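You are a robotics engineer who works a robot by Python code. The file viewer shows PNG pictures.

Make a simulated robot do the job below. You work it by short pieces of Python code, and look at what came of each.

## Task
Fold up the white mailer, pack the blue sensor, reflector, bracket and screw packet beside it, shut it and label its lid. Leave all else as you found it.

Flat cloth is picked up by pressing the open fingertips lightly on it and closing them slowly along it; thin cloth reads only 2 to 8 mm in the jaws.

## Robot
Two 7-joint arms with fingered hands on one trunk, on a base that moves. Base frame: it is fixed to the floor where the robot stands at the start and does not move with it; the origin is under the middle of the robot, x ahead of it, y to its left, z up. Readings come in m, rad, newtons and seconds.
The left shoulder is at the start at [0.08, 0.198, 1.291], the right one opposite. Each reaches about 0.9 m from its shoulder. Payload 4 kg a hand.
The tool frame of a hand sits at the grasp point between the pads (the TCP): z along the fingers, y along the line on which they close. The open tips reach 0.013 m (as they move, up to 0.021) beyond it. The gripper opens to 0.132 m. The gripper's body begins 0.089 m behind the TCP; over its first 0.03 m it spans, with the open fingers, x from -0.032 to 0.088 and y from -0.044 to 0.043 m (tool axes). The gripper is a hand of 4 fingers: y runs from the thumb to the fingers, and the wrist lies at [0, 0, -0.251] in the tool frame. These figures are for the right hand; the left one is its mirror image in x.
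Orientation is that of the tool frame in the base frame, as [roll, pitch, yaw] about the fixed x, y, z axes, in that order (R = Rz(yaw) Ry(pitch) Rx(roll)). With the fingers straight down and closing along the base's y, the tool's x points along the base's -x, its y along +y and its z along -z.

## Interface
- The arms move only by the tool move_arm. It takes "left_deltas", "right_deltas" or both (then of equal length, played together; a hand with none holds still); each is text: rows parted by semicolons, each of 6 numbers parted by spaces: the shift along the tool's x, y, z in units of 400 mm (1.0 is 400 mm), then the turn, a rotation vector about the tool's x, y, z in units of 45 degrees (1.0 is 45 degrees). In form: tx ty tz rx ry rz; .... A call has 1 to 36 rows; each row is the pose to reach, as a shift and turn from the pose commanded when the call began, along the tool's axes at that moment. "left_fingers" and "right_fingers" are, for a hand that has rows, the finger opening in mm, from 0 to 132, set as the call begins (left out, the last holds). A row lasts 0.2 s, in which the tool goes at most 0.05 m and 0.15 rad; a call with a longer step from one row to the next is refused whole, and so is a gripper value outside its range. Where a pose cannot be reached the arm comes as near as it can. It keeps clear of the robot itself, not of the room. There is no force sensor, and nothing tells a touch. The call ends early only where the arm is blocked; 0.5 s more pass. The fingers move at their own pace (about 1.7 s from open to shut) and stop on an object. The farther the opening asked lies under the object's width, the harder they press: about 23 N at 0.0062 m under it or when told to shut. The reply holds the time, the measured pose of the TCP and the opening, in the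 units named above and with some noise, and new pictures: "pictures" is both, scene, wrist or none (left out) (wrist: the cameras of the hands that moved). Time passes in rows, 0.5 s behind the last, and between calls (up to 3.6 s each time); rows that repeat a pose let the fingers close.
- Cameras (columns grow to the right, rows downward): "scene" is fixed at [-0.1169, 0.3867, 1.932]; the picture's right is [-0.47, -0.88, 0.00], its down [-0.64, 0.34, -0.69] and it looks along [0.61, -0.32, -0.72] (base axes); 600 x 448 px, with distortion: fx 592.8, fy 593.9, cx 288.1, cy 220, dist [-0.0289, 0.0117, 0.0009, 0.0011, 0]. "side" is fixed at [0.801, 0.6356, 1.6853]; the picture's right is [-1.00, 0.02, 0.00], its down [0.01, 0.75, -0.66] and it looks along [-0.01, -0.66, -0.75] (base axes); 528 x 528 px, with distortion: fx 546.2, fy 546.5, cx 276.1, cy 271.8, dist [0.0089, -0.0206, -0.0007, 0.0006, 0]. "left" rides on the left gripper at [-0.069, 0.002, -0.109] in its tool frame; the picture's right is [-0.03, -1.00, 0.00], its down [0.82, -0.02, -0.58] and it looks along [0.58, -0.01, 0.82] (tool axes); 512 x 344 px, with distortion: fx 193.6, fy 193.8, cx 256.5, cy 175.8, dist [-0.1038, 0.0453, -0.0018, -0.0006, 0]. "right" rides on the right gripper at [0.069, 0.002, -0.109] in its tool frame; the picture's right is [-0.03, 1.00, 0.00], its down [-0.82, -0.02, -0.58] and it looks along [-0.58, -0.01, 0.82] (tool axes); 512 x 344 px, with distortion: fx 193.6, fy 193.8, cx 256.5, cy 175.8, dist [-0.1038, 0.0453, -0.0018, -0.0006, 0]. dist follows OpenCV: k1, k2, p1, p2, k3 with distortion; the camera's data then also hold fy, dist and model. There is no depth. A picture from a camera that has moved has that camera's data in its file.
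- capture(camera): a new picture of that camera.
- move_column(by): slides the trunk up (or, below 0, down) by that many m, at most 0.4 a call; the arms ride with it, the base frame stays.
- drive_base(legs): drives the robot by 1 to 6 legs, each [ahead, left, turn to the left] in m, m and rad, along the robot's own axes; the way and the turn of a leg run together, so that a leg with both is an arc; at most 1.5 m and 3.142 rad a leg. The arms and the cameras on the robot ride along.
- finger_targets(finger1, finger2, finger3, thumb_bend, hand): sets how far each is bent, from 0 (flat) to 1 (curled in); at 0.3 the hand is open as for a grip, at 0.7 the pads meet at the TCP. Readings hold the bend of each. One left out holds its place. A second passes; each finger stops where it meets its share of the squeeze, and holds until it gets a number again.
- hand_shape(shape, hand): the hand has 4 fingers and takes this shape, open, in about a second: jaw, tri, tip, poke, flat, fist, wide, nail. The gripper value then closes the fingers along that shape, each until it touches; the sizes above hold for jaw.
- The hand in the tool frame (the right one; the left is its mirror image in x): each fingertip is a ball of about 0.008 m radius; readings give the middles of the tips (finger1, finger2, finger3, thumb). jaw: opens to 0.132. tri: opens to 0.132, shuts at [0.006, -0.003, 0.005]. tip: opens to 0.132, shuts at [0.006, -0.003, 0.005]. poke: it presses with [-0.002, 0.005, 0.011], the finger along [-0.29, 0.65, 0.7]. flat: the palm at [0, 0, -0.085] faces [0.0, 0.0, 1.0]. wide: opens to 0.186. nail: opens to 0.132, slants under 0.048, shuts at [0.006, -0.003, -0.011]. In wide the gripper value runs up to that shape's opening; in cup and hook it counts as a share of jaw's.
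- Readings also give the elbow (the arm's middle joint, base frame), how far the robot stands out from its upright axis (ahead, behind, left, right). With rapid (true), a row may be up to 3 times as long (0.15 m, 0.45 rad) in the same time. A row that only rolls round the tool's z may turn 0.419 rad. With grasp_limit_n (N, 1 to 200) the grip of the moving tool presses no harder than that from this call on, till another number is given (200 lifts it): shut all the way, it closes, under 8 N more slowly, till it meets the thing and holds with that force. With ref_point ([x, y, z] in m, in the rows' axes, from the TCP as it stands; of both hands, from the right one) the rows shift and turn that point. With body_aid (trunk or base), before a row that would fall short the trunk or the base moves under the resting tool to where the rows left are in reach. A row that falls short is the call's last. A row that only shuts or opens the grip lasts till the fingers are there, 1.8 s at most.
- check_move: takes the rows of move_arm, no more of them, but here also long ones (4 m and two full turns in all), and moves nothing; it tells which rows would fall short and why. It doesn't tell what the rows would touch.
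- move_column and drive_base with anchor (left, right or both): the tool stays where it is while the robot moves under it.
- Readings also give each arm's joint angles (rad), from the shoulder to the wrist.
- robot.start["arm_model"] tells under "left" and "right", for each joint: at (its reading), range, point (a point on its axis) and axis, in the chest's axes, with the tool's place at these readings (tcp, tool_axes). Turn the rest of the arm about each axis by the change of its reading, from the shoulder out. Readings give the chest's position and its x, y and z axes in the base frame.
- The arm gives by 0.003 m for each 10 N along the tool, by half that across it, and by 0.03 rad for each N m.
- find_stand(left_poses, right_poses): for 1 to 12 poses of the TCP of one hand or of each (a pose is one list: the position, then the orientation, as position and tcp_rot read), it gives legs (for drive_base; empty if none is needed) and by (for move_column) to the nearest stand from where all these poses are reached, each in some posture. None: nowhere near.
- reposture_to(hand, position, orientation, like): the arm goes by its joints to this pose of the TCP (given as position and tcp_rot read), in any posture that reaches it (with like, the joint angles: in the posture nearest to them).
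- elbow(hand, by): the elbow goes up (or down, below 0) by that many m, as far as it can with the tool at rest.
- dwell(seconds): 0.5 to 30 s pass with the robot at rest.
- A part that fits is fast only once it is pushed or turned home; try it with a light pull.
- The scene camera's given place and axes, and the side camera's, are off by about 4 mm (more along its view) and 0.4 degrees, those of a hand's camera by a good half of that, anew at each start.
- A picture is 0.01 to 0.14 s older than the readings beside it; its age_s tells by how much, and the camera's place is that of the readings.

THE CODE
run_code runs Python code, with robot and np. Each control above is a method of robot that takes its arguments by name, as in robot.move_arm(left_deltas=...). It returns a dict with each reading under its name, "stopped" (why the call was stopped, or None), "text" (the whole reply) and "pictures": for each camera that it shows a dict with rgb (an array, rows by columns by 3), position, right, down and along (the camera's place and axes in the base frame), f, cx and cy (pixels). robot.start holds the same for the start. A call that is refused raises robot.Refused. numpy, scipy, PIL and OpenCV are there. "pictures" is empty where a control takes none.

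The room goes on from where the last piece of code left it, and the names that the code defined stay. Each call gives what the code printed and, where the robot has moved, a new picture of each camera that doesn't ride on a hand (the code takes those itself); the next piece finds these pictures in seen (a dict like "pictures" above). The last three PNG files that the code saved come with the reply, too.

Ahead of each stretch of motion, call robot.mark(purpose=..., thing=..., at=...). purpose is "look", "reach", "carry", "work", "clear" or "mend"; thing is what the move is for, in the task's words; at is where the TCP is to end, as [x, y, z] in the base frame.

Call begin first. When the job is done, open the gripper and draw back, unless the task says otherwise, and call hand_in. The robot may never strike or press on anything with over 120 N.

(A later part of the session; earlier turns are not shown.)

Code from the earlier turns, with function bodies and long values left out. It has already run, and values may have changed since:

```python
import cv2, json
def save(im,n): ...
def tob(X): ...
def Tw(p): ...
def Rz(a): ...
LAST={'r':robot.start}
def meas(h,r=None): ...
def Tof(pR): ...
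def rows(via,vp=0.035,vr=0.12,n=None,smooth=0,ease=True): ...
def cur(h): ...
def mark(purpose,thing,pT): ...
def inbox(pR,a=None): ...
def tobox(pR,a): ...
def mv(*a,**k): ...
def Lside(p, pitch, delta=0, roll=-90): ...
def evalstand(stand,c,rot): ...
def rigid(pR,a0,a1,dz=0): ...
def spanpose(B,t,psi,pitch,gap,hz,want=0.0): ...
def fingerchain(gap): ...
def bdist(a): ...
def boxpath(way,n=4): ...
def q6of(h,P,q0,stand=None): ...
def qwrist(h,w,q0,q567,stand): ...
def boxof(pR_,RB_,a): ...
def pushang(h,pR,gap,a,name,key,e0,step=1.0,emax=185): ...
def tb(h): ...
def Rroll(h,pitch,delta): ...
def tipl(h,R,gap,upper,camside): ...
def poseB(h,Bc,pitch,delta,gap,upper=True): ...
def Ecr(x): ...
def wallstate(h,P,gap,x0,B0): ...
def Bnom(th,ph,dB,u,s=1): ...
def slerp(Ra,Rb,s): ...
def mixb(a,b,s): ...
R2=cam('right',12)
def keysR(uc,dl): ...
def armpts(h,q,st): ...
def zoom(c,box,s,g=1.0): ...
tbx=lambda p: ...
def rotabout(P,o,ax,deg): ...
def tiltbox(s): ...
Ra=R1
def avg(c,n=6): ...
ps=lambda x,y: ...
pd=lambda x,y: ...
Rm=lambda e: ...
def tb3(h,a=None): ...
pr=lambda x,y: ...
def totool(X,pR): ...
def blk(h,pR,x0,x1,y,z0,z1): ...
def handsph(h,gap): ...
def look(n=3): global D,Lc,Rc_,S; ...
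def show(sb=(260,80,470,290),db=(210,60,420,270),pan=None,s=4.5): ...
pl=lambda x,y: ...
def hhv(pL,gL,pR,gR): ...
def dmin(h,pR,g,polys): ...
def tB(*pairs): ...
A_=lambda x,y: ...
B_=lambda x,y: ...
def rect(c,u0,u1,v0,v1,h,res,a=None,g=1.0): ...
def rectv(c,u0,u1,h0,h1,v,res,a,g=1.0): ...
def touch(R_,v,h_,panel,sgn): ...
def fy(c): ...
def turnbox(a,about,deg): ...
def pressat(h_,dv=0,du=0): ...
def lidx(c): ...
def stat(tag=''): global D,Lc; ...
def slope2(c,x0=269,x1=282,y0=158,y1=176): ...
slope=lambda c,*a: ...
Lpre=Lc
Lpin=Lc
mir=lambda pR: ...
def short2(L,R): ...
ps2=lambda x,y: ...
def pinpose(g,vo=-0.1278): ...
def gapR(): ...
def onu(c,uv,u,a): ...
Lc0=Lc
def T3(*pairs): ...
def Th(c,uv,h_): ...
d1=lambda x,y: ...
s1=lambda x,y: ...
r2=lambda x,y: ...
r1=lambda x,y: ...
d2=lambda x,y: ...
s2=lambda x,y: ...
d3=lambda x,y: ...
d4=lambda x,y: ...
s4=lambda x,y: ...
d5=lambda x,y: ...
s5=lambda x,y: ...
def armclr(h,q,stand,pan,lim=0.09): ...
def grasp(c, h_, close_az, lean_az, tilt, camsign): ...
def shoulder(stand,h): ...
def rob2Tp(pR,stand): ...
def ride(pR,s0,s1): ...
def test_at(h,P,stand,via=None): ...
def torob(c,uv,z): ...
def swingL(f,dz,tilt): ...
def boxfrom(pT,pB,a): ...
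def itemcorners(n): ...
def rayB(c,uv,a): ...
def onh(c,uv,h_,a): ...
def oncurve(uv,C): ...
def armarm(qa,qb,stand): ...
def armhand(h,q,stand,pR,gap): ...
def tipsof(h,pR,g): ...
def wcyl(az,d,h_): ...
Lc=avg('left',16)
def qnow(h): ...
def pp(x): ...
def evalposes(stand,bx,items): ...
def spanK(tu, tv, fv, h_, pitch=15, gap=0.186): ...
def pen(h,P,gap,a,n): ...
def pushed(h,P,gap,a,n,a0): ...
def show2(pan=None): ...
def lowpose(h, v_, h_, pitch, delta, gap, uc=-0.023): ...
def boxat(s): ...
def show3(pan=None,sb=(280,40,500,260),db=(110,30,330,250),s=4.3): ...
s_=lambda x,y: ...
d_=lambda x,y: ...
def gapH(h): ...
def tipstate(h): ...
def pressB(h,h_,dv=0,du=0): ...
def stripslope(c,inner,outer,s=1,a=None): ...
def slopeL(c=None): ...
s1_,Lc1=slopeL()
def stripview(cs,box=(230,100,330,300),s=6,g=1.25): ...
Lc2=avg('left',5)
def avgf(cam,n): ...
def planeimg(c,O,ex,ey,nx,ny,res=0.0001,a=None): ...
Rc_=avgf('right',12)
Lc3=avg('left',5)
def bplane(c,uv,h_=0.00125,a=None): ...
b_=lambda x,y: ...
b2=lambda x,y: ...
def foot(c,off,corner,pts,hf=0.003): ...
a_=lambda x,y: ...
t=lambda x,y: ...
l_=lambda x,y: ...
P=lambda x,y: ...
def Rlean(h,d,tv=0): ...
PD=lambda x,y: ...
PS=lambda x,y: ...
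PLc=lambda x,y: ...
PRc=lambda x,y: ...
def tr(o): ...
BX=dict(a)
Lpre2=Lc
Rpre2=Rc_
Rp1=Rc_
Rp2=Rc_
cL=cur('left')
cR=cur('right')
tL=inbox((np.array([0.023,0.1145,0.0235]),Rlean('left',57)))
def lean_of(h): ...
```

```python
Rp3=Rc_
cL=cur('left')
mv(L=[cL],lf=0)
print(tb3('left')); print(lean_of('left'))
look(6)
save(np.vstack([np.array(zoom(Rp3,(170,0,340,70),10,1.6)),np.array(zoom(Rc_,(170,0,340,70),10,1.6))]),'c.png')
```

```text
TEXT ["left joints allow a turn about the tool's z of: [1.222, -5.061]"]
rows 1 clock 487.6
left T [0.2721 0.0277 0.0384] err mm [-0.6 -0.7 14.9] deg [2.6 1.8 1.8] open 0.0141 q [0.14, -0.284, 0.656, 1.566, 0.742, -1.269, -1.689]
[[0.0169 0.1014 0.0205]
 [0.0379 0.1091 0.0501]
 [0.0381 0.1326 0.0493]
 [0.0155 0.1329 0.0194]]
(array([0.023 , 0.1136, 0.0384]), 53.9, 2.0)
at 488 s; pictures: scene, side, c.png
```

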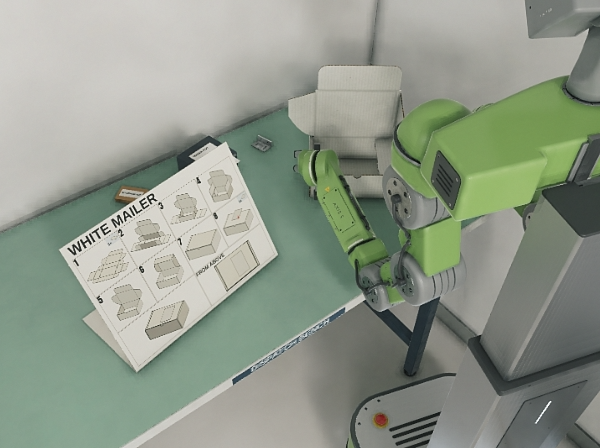

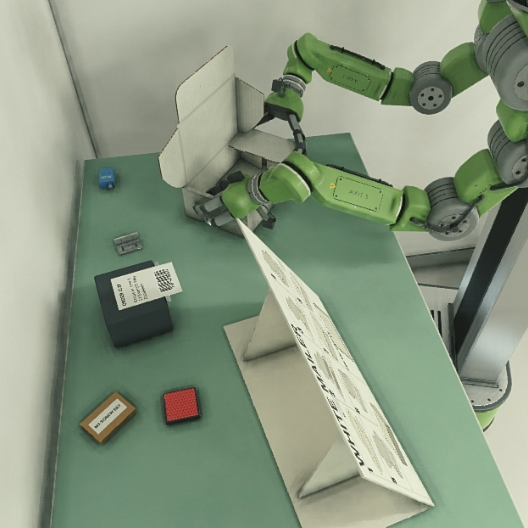

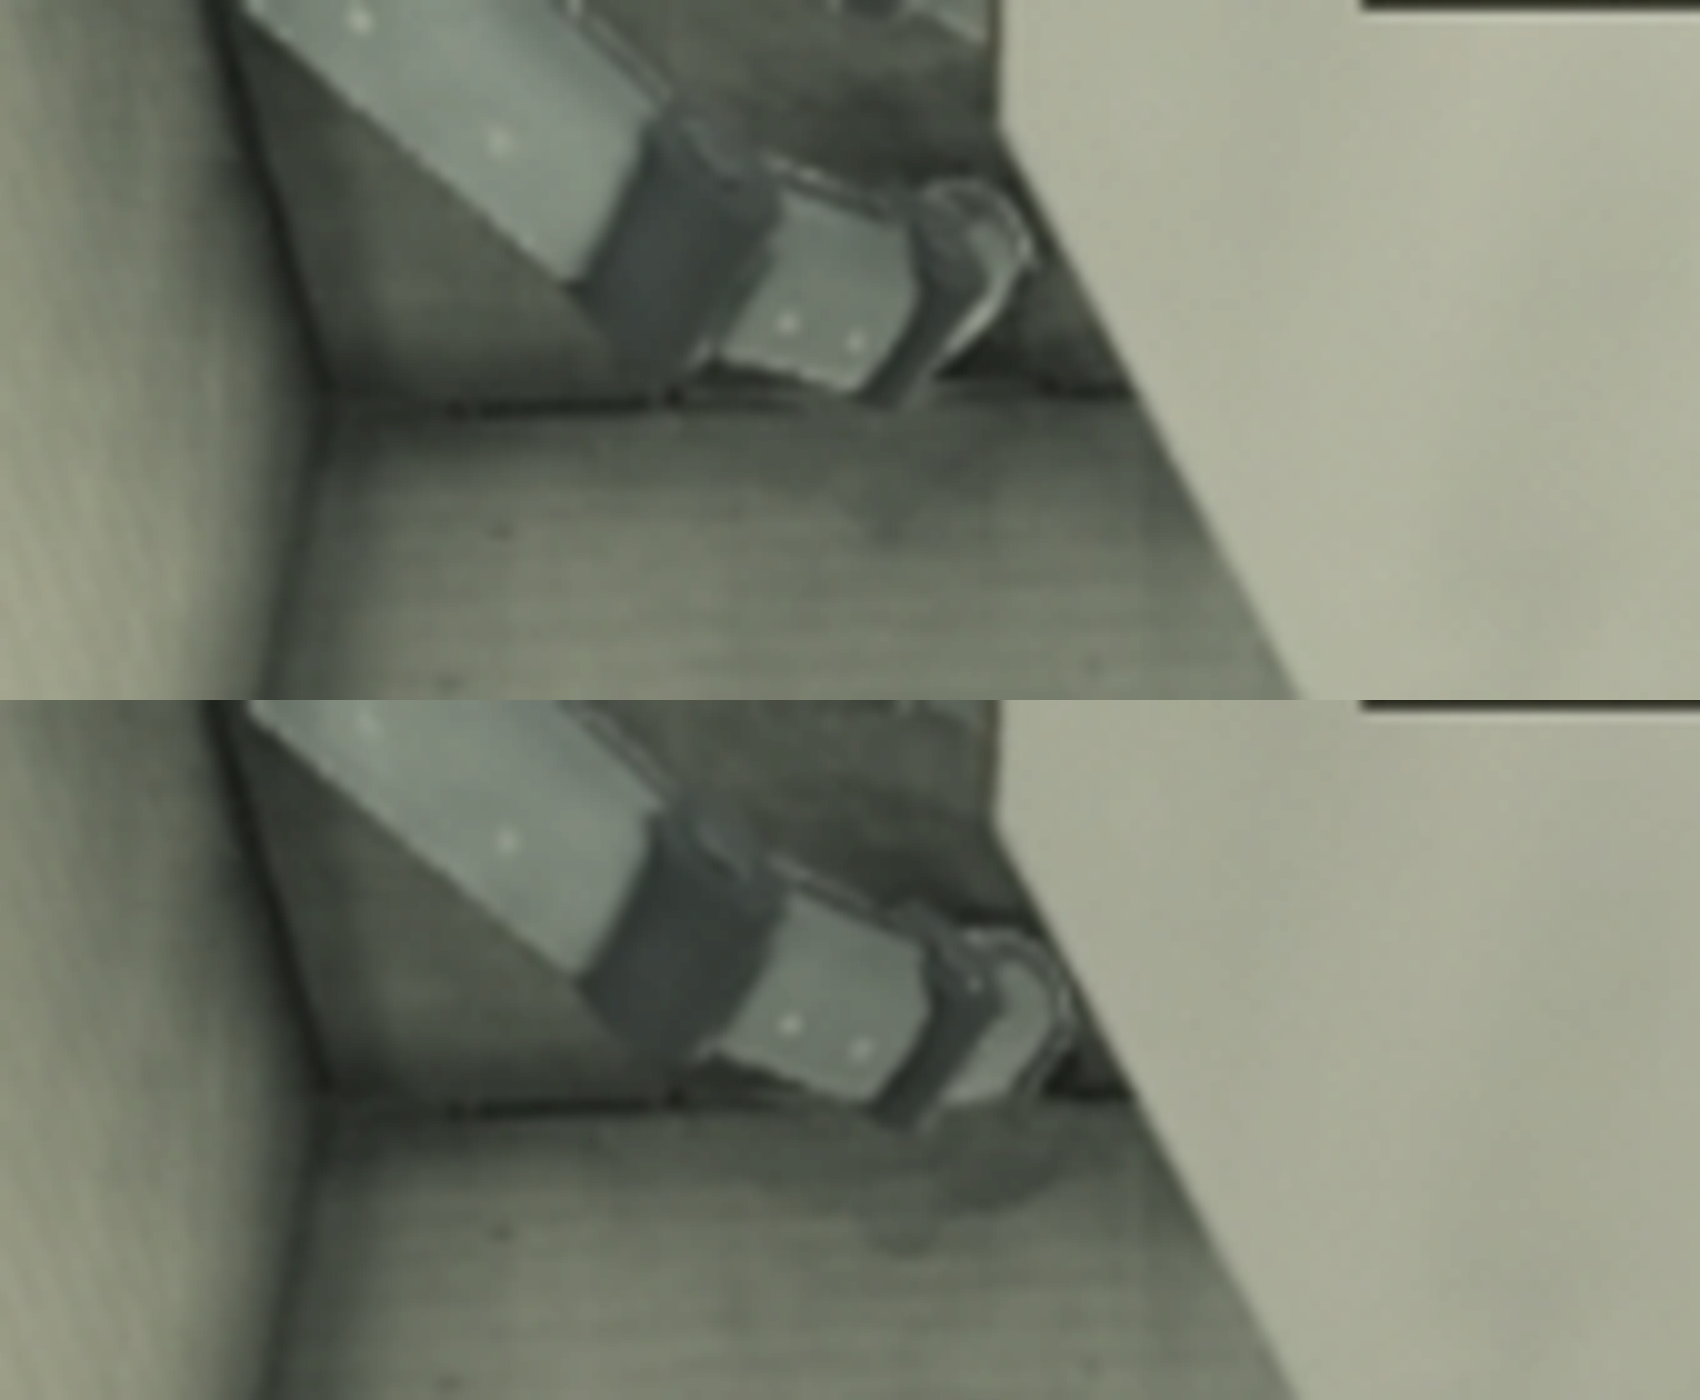

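```python
Rp4=Rc_
cL=cur('left')
t1=inbox((np.array([0.023,0.1145,0.0385]),Rlean('left',53)))
t2=inbox((np.array([0.022,0.1165,0.045]),Rlean('left',44)))
mark('work','white mailer: check the left wall lock',t2[0])
mv(L=[cL]+rows([cL,t1,t2],n=5,smooth=1),lf=32)
print(tb3('left')); print(lean_of('left'))
look(6)
save(np.vstack([np.array(zoom(Rp4,(170,0,340,70),10,1.6)),np.array(zoom(Rc_,(170,0,340,70),10,1.6))]),'c.png')
save(np.hstack([np.array(zoom(Lpre2,(230,200,400,310),5.5,1.4)),np.array(zoom(Lc,(200,190,370,300),5.5,1.4))]),'a.png')
```

```text
TEXT ["left joints allow a turn about the tool's z of: [1.396, -4.712]"]
rows 6 clock 489.7
left T [0.2725 0.0303 0.0453] err mm [-0.7 -0.3  0.3] deg [-0.2 -0.1  0.4] open 0.032 q [0.126, -0.225, 0.757, 1.494, 0.784, -1.573, -1.522]
[[0.0119 0.0911 0.0293]
 [0.0383 0.0919 0.0542]
 [0.0379 0.1405 0.0538]
 [0.0121 0.1393 0.0272]]
(array([0.0217, 0.1158, 0.0453]), 44.2, 0.2)
at 490 s; pictures: scene, side, c.png, a.png
```

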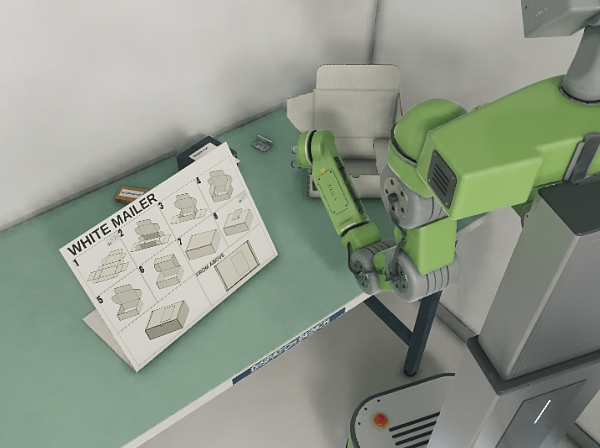

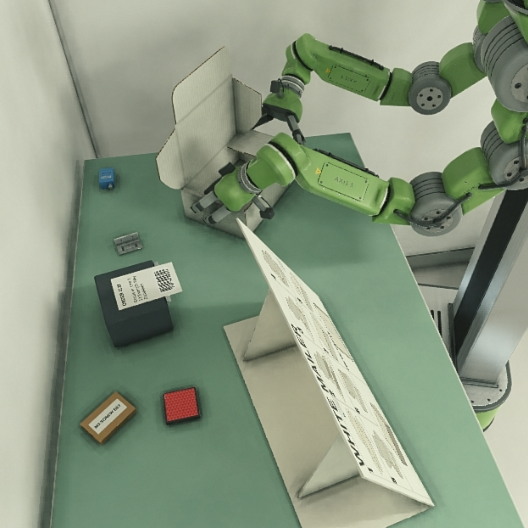

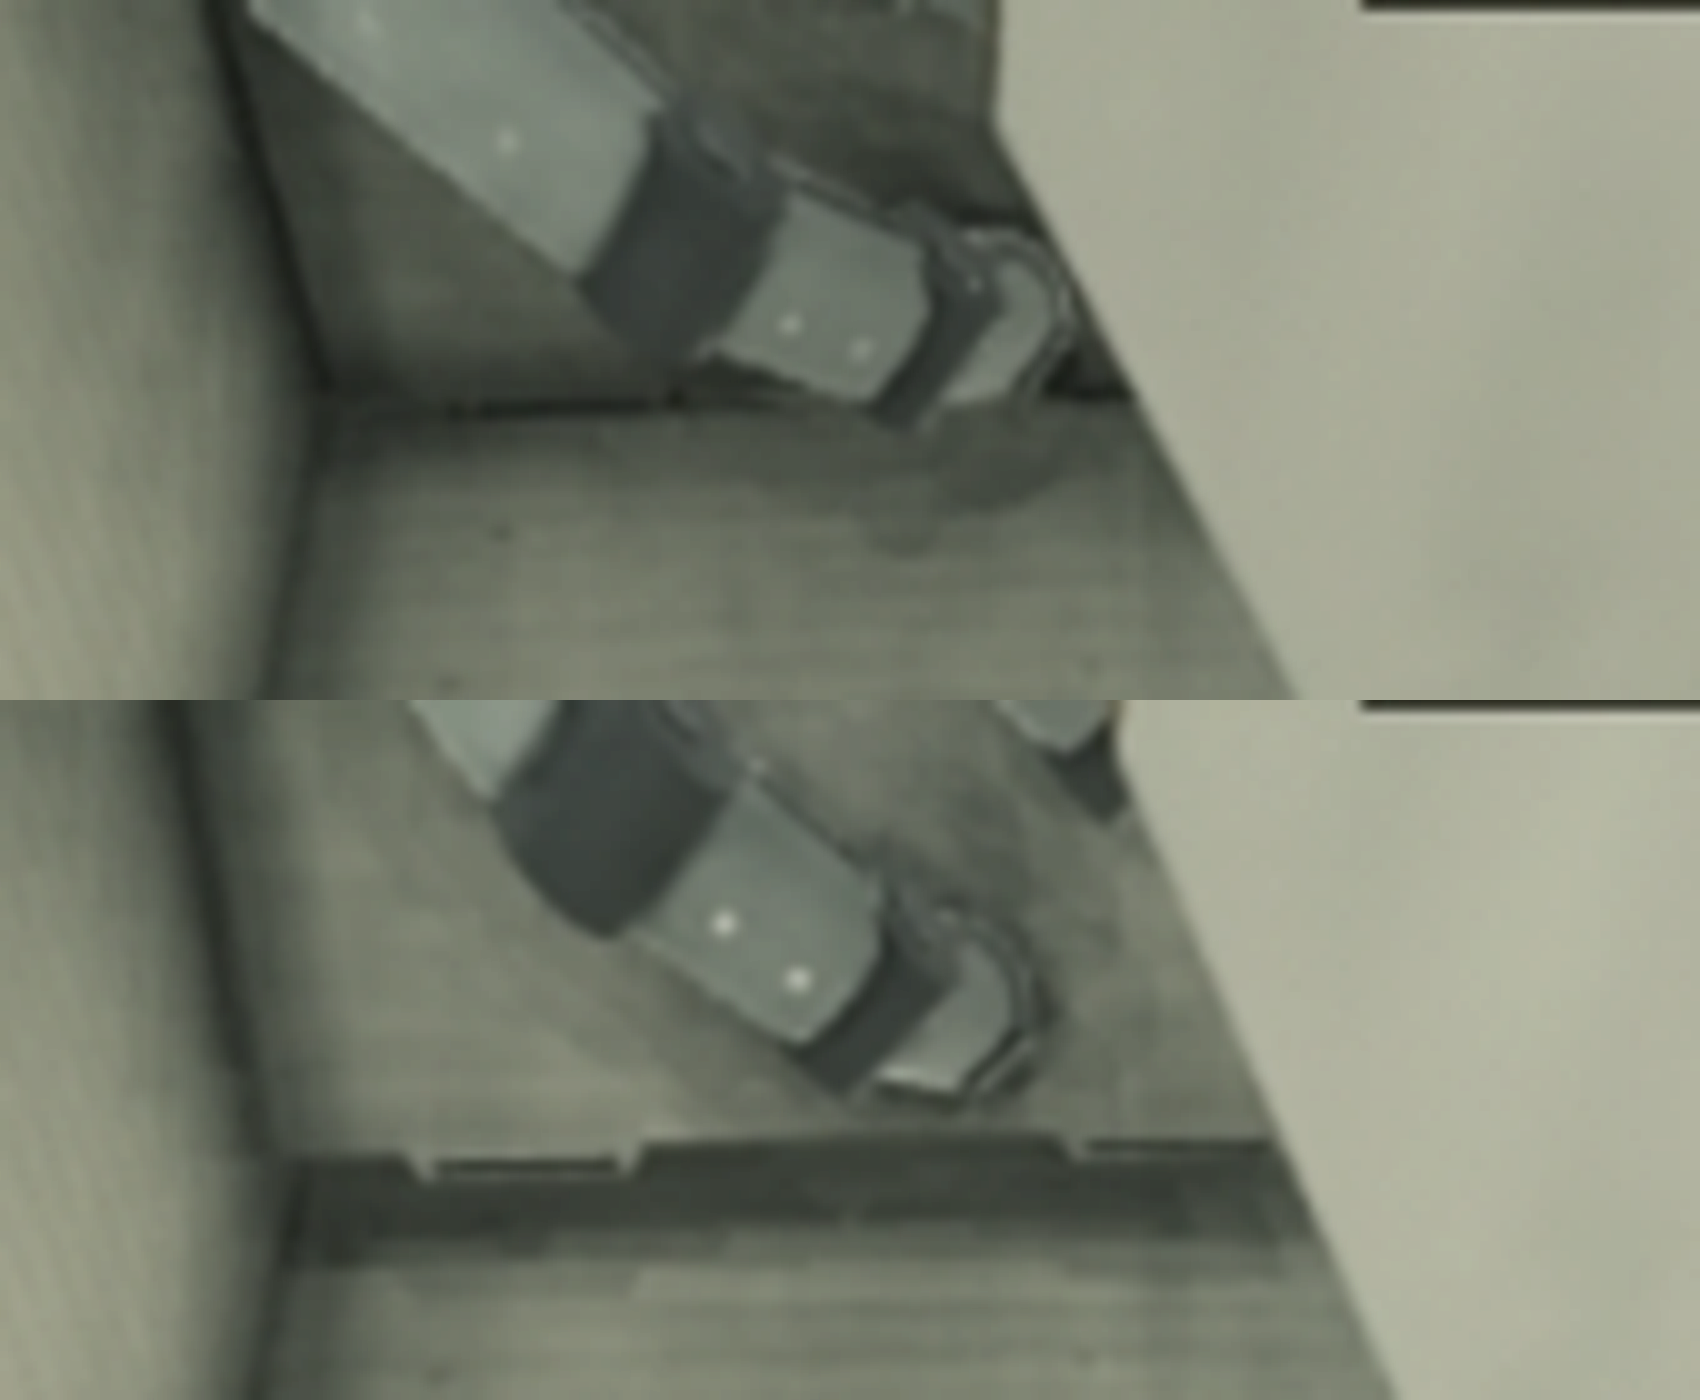

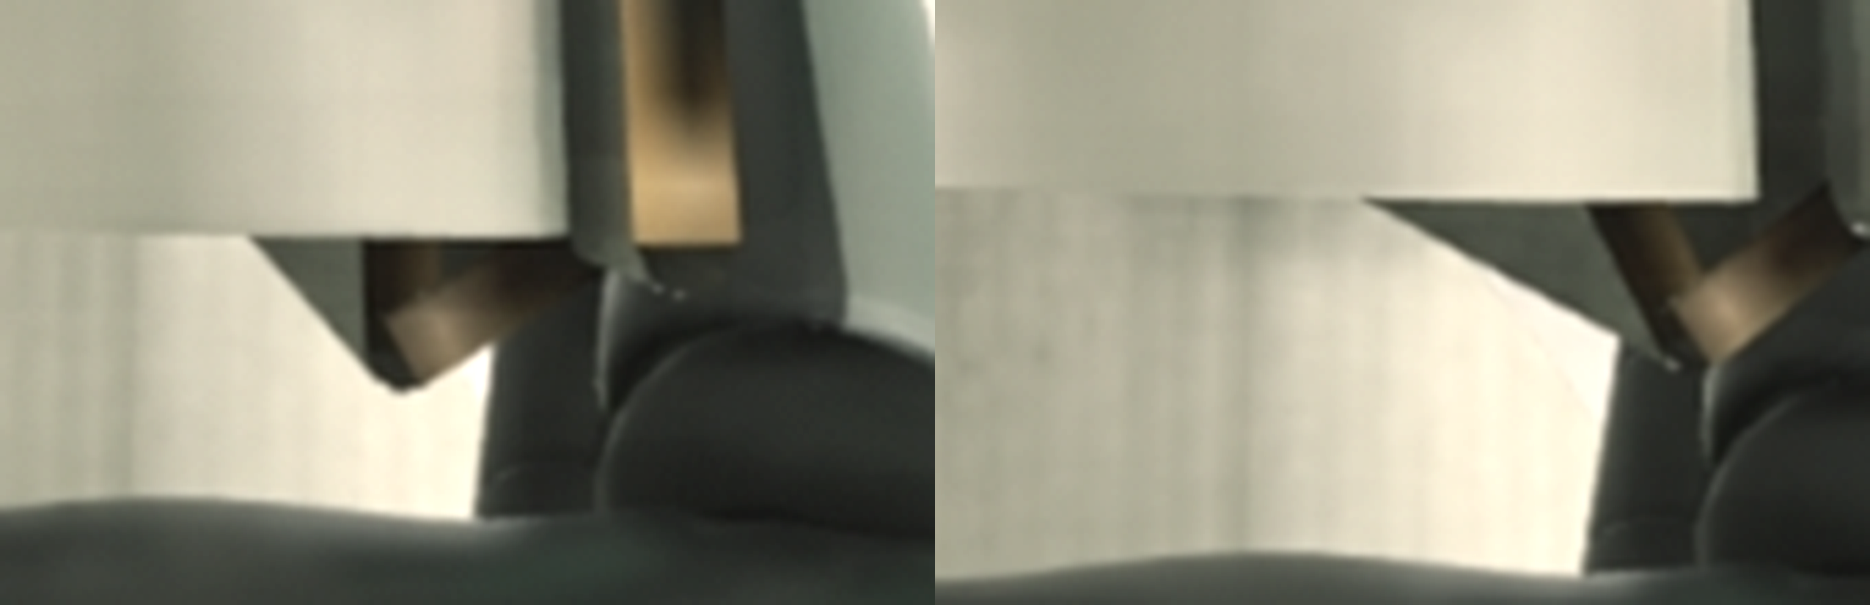

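```python
Lopen2=Lc; Ropen2=Rc_
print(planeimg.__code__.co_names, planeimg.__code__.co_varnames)
def xsec(c,a,u=-0.0755,v0=0.085,v1=0.14,h0=0.045,h1=0.095,res=0.00006):
    vs=np.arange(v0,v1,res); hs=np.arange(h1,h0,-res)
    V,H=np.meshgrid(vs,hs)
    Rb=Rz(a['rot'])
    Pb=np.stack([np.full(V.size,u),V.ravel(),H.ravel()],1)
    PT=Pb@Rb.T+np.array([a['cu'],a['cv'],0])
    Pw=np.array([tob(p) for p in PT[:1]])
    o=tob(np.zeros(3)); M=np.stack([tob(e)-o for e in np.eye(3)],1)
    Pw=PT@M.T+o
    d=Pw-np.array(c['position'])
    x=d@np.array(c['right']); y=d@np.array(c['down']); z=d@np.array(c['along'])
    x/=z; y/=z; k1,k2,p1,p2,k3=c['dist']; r2=x*x+y*y; f=1+k1*r2+k2*r2*r2
    xd=x*f+2*p1*x*y+p2*(r2+2*x*x); yd=y*f+p1*(r2+2*y*y)+2*p2*x*y
    mx=(c['f']*xd+c['cx']).reshape(V.shape).astype(np.float32); my=(c['fy']*yd+c['cy']).reshape(V.shape).astype(np.float32)
    im=cv2.remap(np.asarray(c['rgb']).astype(np.float32),mx,my,cv2.INTER_CUBIC)
    im=(255*np.clip(im/255,0,1)**0.65).astype(np.uint8)
    for v in np.arange(0.09,v1,0.01): im[:12,int((v-v0)/res)]=(255,0,0)
    for h in np.arange(0.05,h1,0.01): im[int((h1-h)/res),:12]=(255,0,0)
    return im
import cv2
print(tob(np.zeros(3)), Tw)
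save(np.hstack([xsec(Lpre2,BX,v1=0.145),xsec(Lopen2,BX,v1=0.145)]),'a.png')
```

```text
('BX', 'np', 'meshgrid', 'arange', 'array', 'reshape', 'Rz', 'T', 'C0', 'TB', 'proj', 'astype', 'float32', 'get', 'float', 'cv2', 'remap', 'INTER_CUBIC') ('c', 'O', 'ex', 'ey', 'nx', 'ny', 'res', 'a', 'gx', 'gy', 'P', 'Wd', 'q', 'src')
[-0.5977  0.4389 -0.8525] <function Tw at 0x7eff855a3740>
at 490 s; pictures: a.png
```

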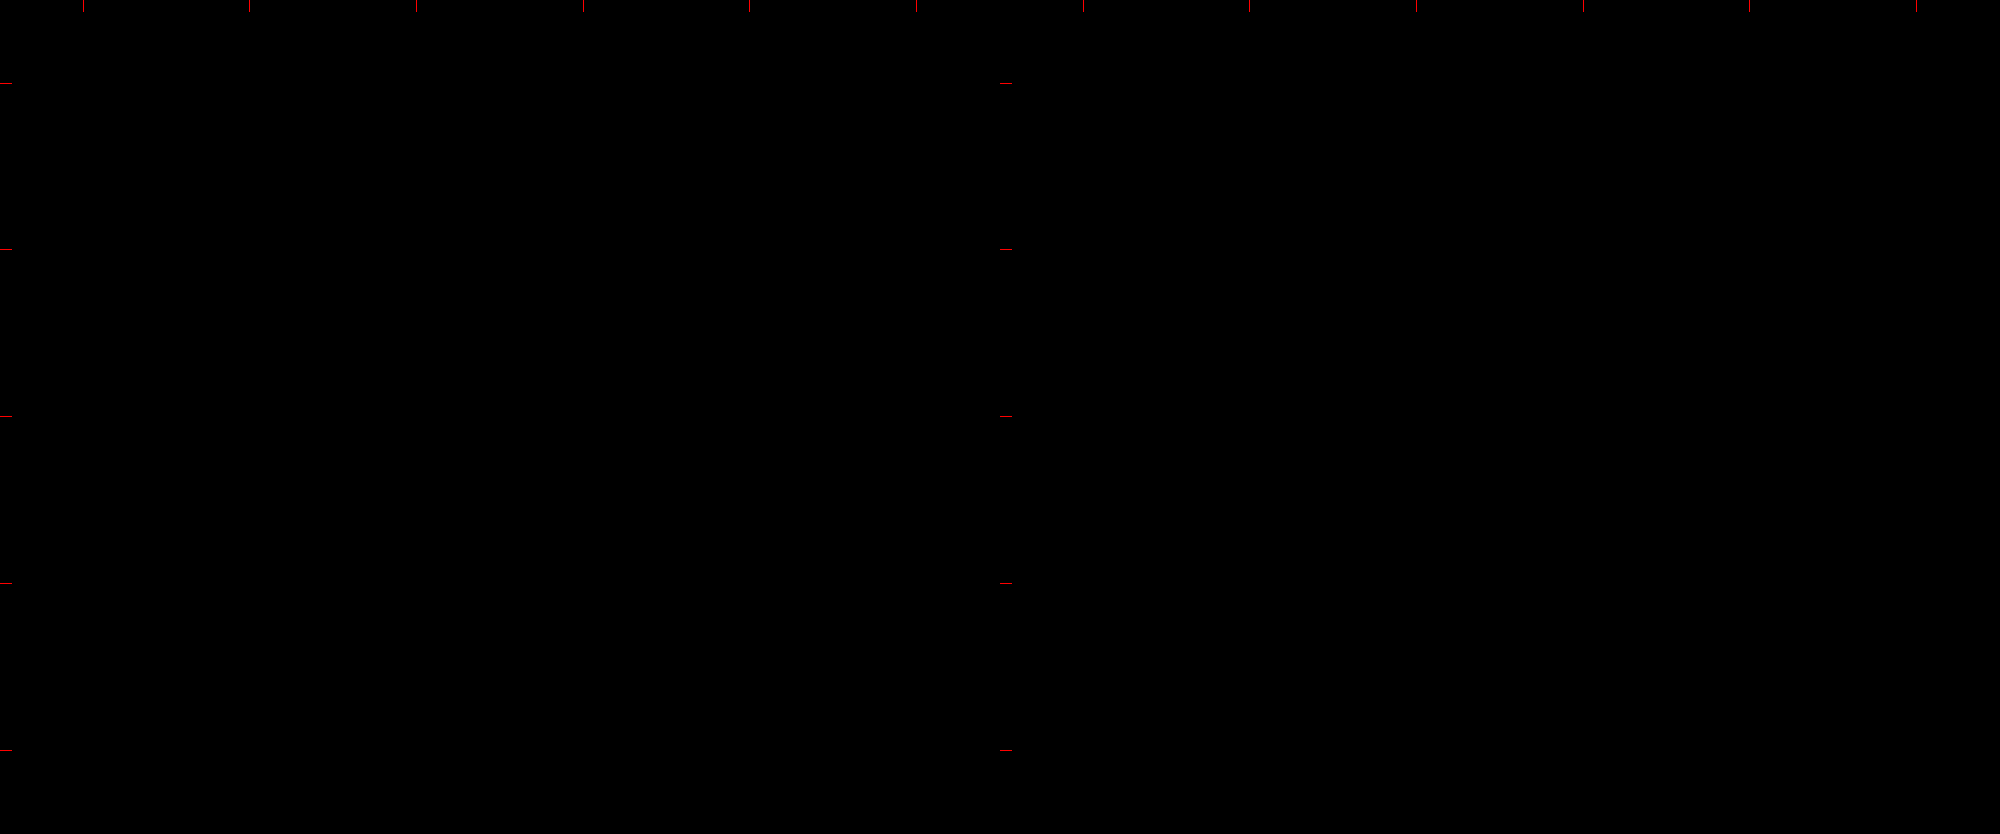

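```python
def xsec(c,a,u=-0.0755,v0=0.085,v1=0.14,h0=0.045,h1=0.095,res=0.00006,g=0.65):
    vs=np.arange(v0,v1,res); hs=np.arange(h1,h0,-res)
    V,H=np.meshgrid(vs,hs)
    Pb=np.stack([np.full(V.size,u),V.ravel(),H.ravel()],1)
    PT=Pb@Rz(a['rot']).T+np.array([a['cu'],a['cv'],0])
    o=tob(np.zeros(3)); M=np.stack([tob(e)-o for e in np.eye(3)],1)
    Pw=(PT-o)@M
    d=Pw-np.array(c['position'])
    x=d@np.array(c['right']); y=d@np.array(c['down']); z=d@np.array(c['along'])
    x/=z; y/=z; k1,k2,p1,p2,k3=c['dist']; r2=x*x+y*y; f=1+k1*r2+k2*r2*r2
    xd=x*f+2*p1*x*y+p2*(r2+2*x*x); yd=y*f+p1*(r2+2*y*y)+2*p2*x*y
    mx=(c['f']*xd+c['cx']).reshape(V.shape).astype(np.float32); my=(c['fy']*yd+c['cy']).reshape(V.shape).astype(np.float32)
    im=cv2.remap(np.asarray(c['rgb']).astype(np.float32),mx,my,cv2.INTER_CUBIC)
    im=(255*np.clip(im/255,0,1)**g).astype(np.uint8)
    for v in np.arange(np.ceil(v0*100)/100,v1-1e-4,0.01): im[:14,int((v-v0)/res)]=(255,0,0)
    for h in np.arange(np.ceil(h0*100)/100,h1-1e-4,0.01): im[min(im.shape[0]-1,int((h1-h)/res)),:14]=(255,0,0)
    return im
save(np.hstack([xsec(Lpre2,BX,v0=0.105,v1=0.14,h0=0.06,h1=0.09,res=0.00004),xsec(Lopen2,BX,v0=0.105,v1=0.14,h0=0.06,h1=0.09,res=0.00004)]),'a.png')
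print(tobox((tob(np.array(Lopen2['position'])),np.eye(3)),BX)[0])
```

```text
[-0.1049  0.1126  0.0763]
at 490 s; pictures: a.png
```

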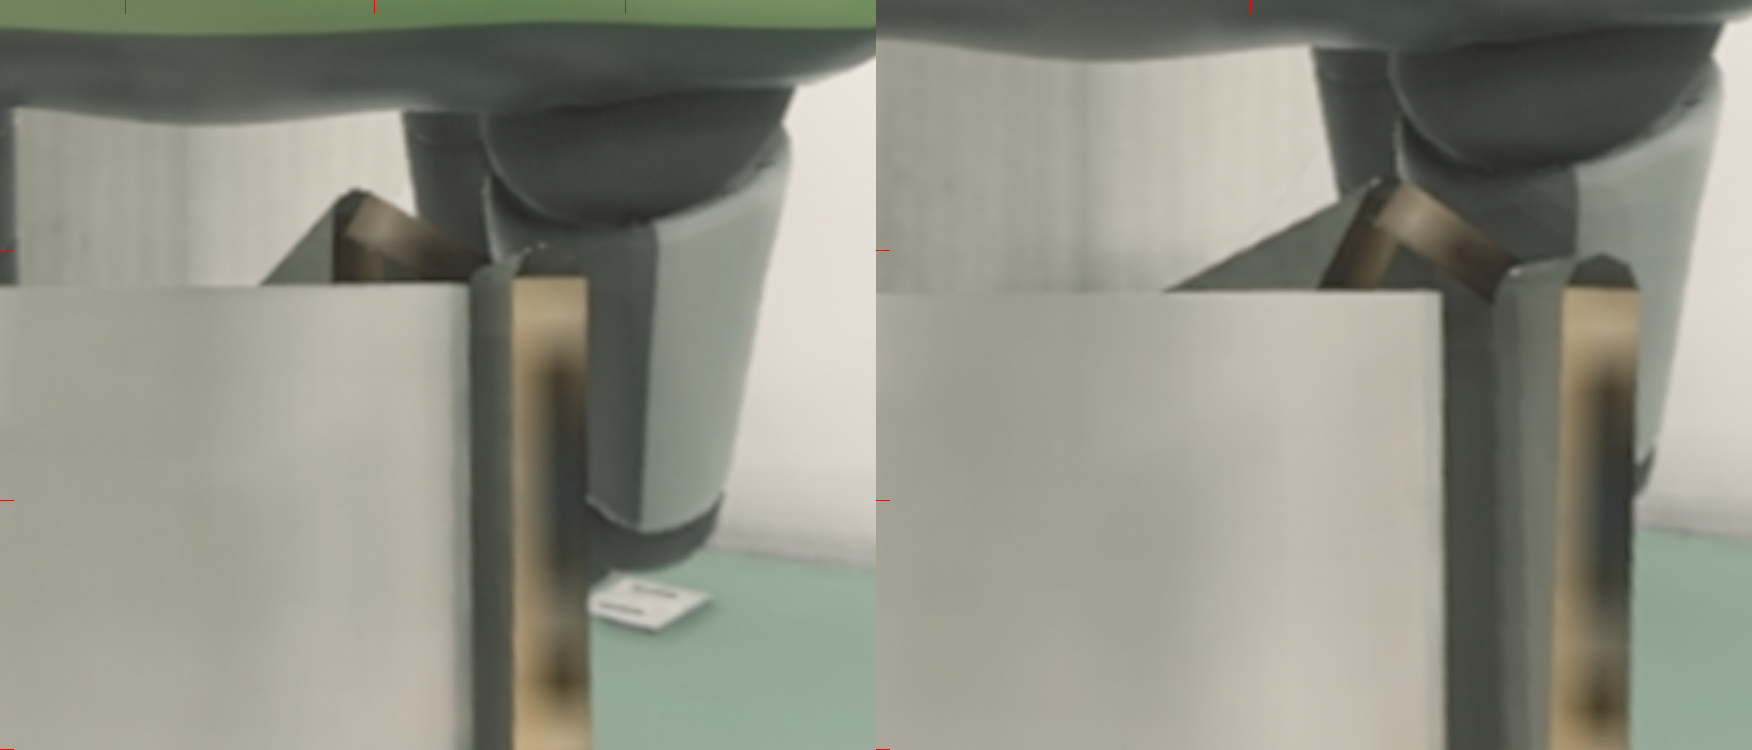

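```python
cams={k:v for k,v in list(globals().items()) if isinstance(v,dict) and 'rgb' in v and 'position' in v}
seen_ids={}
for k,v in cams.items():
    if np.asarray(v['rgb']).shape[:2]==(344,512):
        seen_ids.setdefault(id(v),[]).append(k)
from PIL import Image, ImageDraw
ims=[]
for i,(idv,ks) in enumerate(seen_ids.items()):
    c=cams[ks[0]]
    im=Image.fromarray(np.clip(np.asarray(c['rgb']),0,255).astype(np.uint8)).resize((400,269))
    ImageDraw.Draw(im).text((5,5),','.join(ks),fill=(255,0,0))
    ims.append(np.array(im))
print(len(ims),list(seen_ids.values()))
while len(ims)%5: ims.append(np.zeros_like(ims[0]))
rowsI=[np.hstack(ims[i:i+5]) for i in range(0,len(ims),5)]
save(np.vstack(rowsI[:5]),'a.png')
if len(rowsI)>5: save(np.vstack(rowsI[5:10]),'b.png')
```

```text
38 [['c', 'Rpin'], ['R1'], ['Lc', 'Lopen2'], ['Rc1'], ['Lb'], ['cr0'], ['La'], ['Ra'], ['R2'], ['Lc_'], ['Rc_', 'Ropen2'], ['Lc0'], ['Rc0'], ['Lc_before'], ['Rc_before'], ['Rc_pre'], ['Lc_pre'], ['Rc_p2'], ['Lc_p2'], ['Rc_p'], ['Lpre'], ['Lpin'], ['RcA'], ['RcP'], ['Rc_a'], ['Lc_0'], ['Lc1'], ['Lc2'], ['Lc3'], ['Rc3'], ['Lc4'], ['Rc4'], ['Lpre2'], ['Rpre2'], ['Rp1'], ['Rp2'], ['Rp3'], ['Rp4']]
at 490 s; pictures: a.png, b.png
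```

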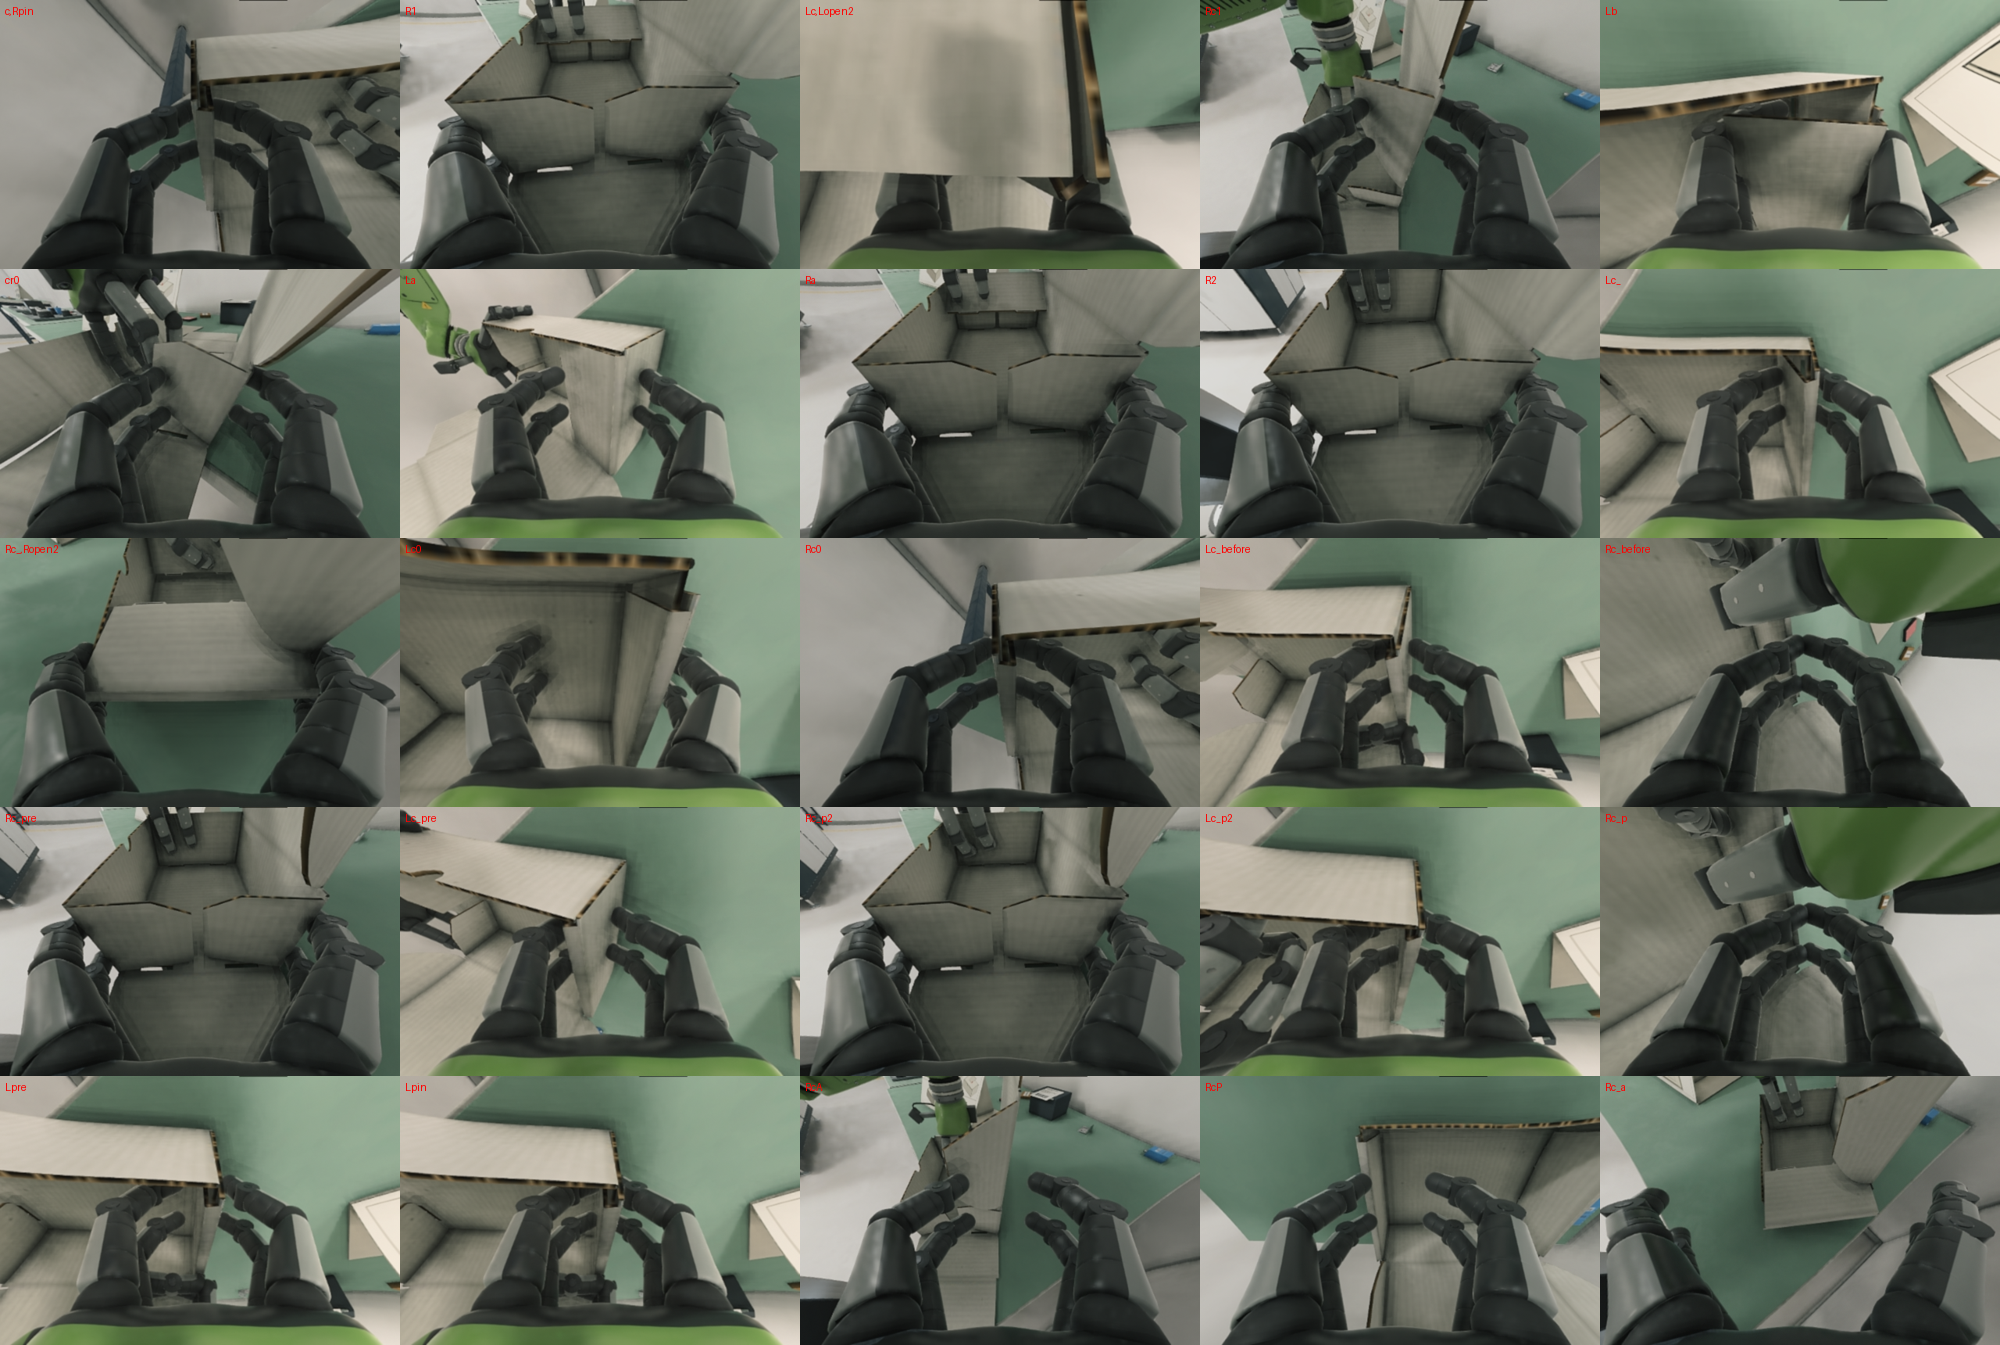

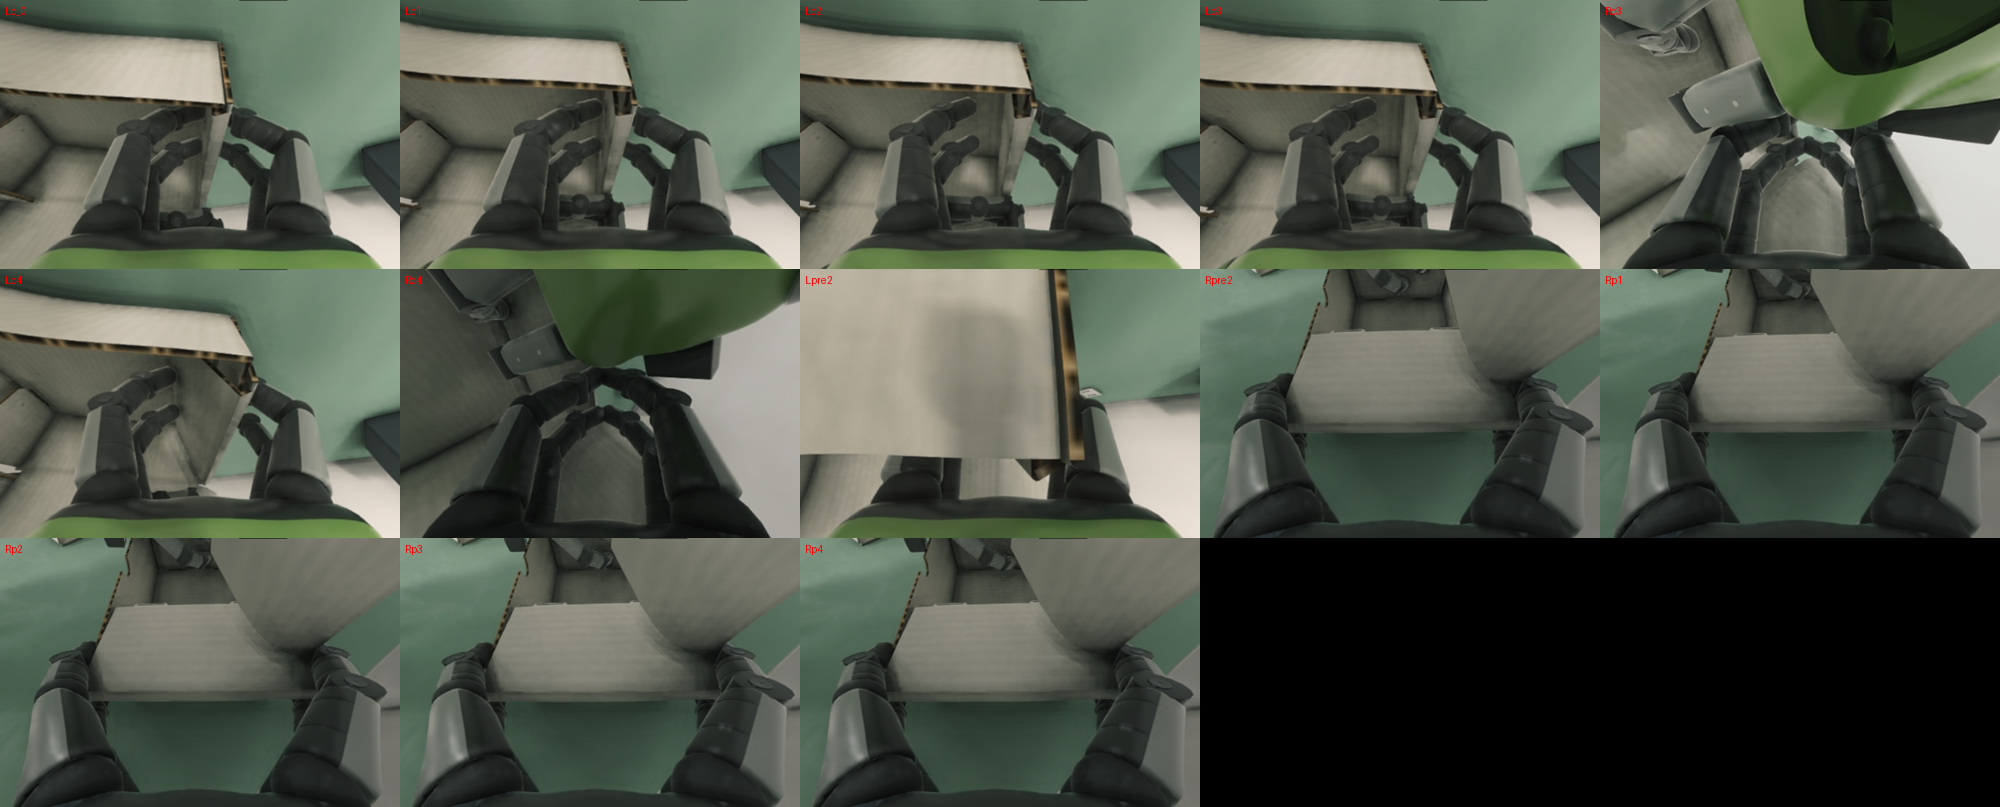

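```python
def Z(c,b,s,g=1.5): return np.array(zoom(c,b,s,g))
save(np.hstack([Z(c,(235,100,315,290),5,1.7) for c in (Lpre,Lpin,Lc1,Lc2,Lc3)]),'a.png')
save(np.vstack([Z(Ra,(50,90,460,240),4.6,1.5),Z(R2,(50,90,460,240),4.6,1.5)]),'b.png')
save(Z(Lc0,(220,10,420,300),5,1.6),'c.png')
```

```text
at 490 s; pictures: a.png, b.png, c.png
```

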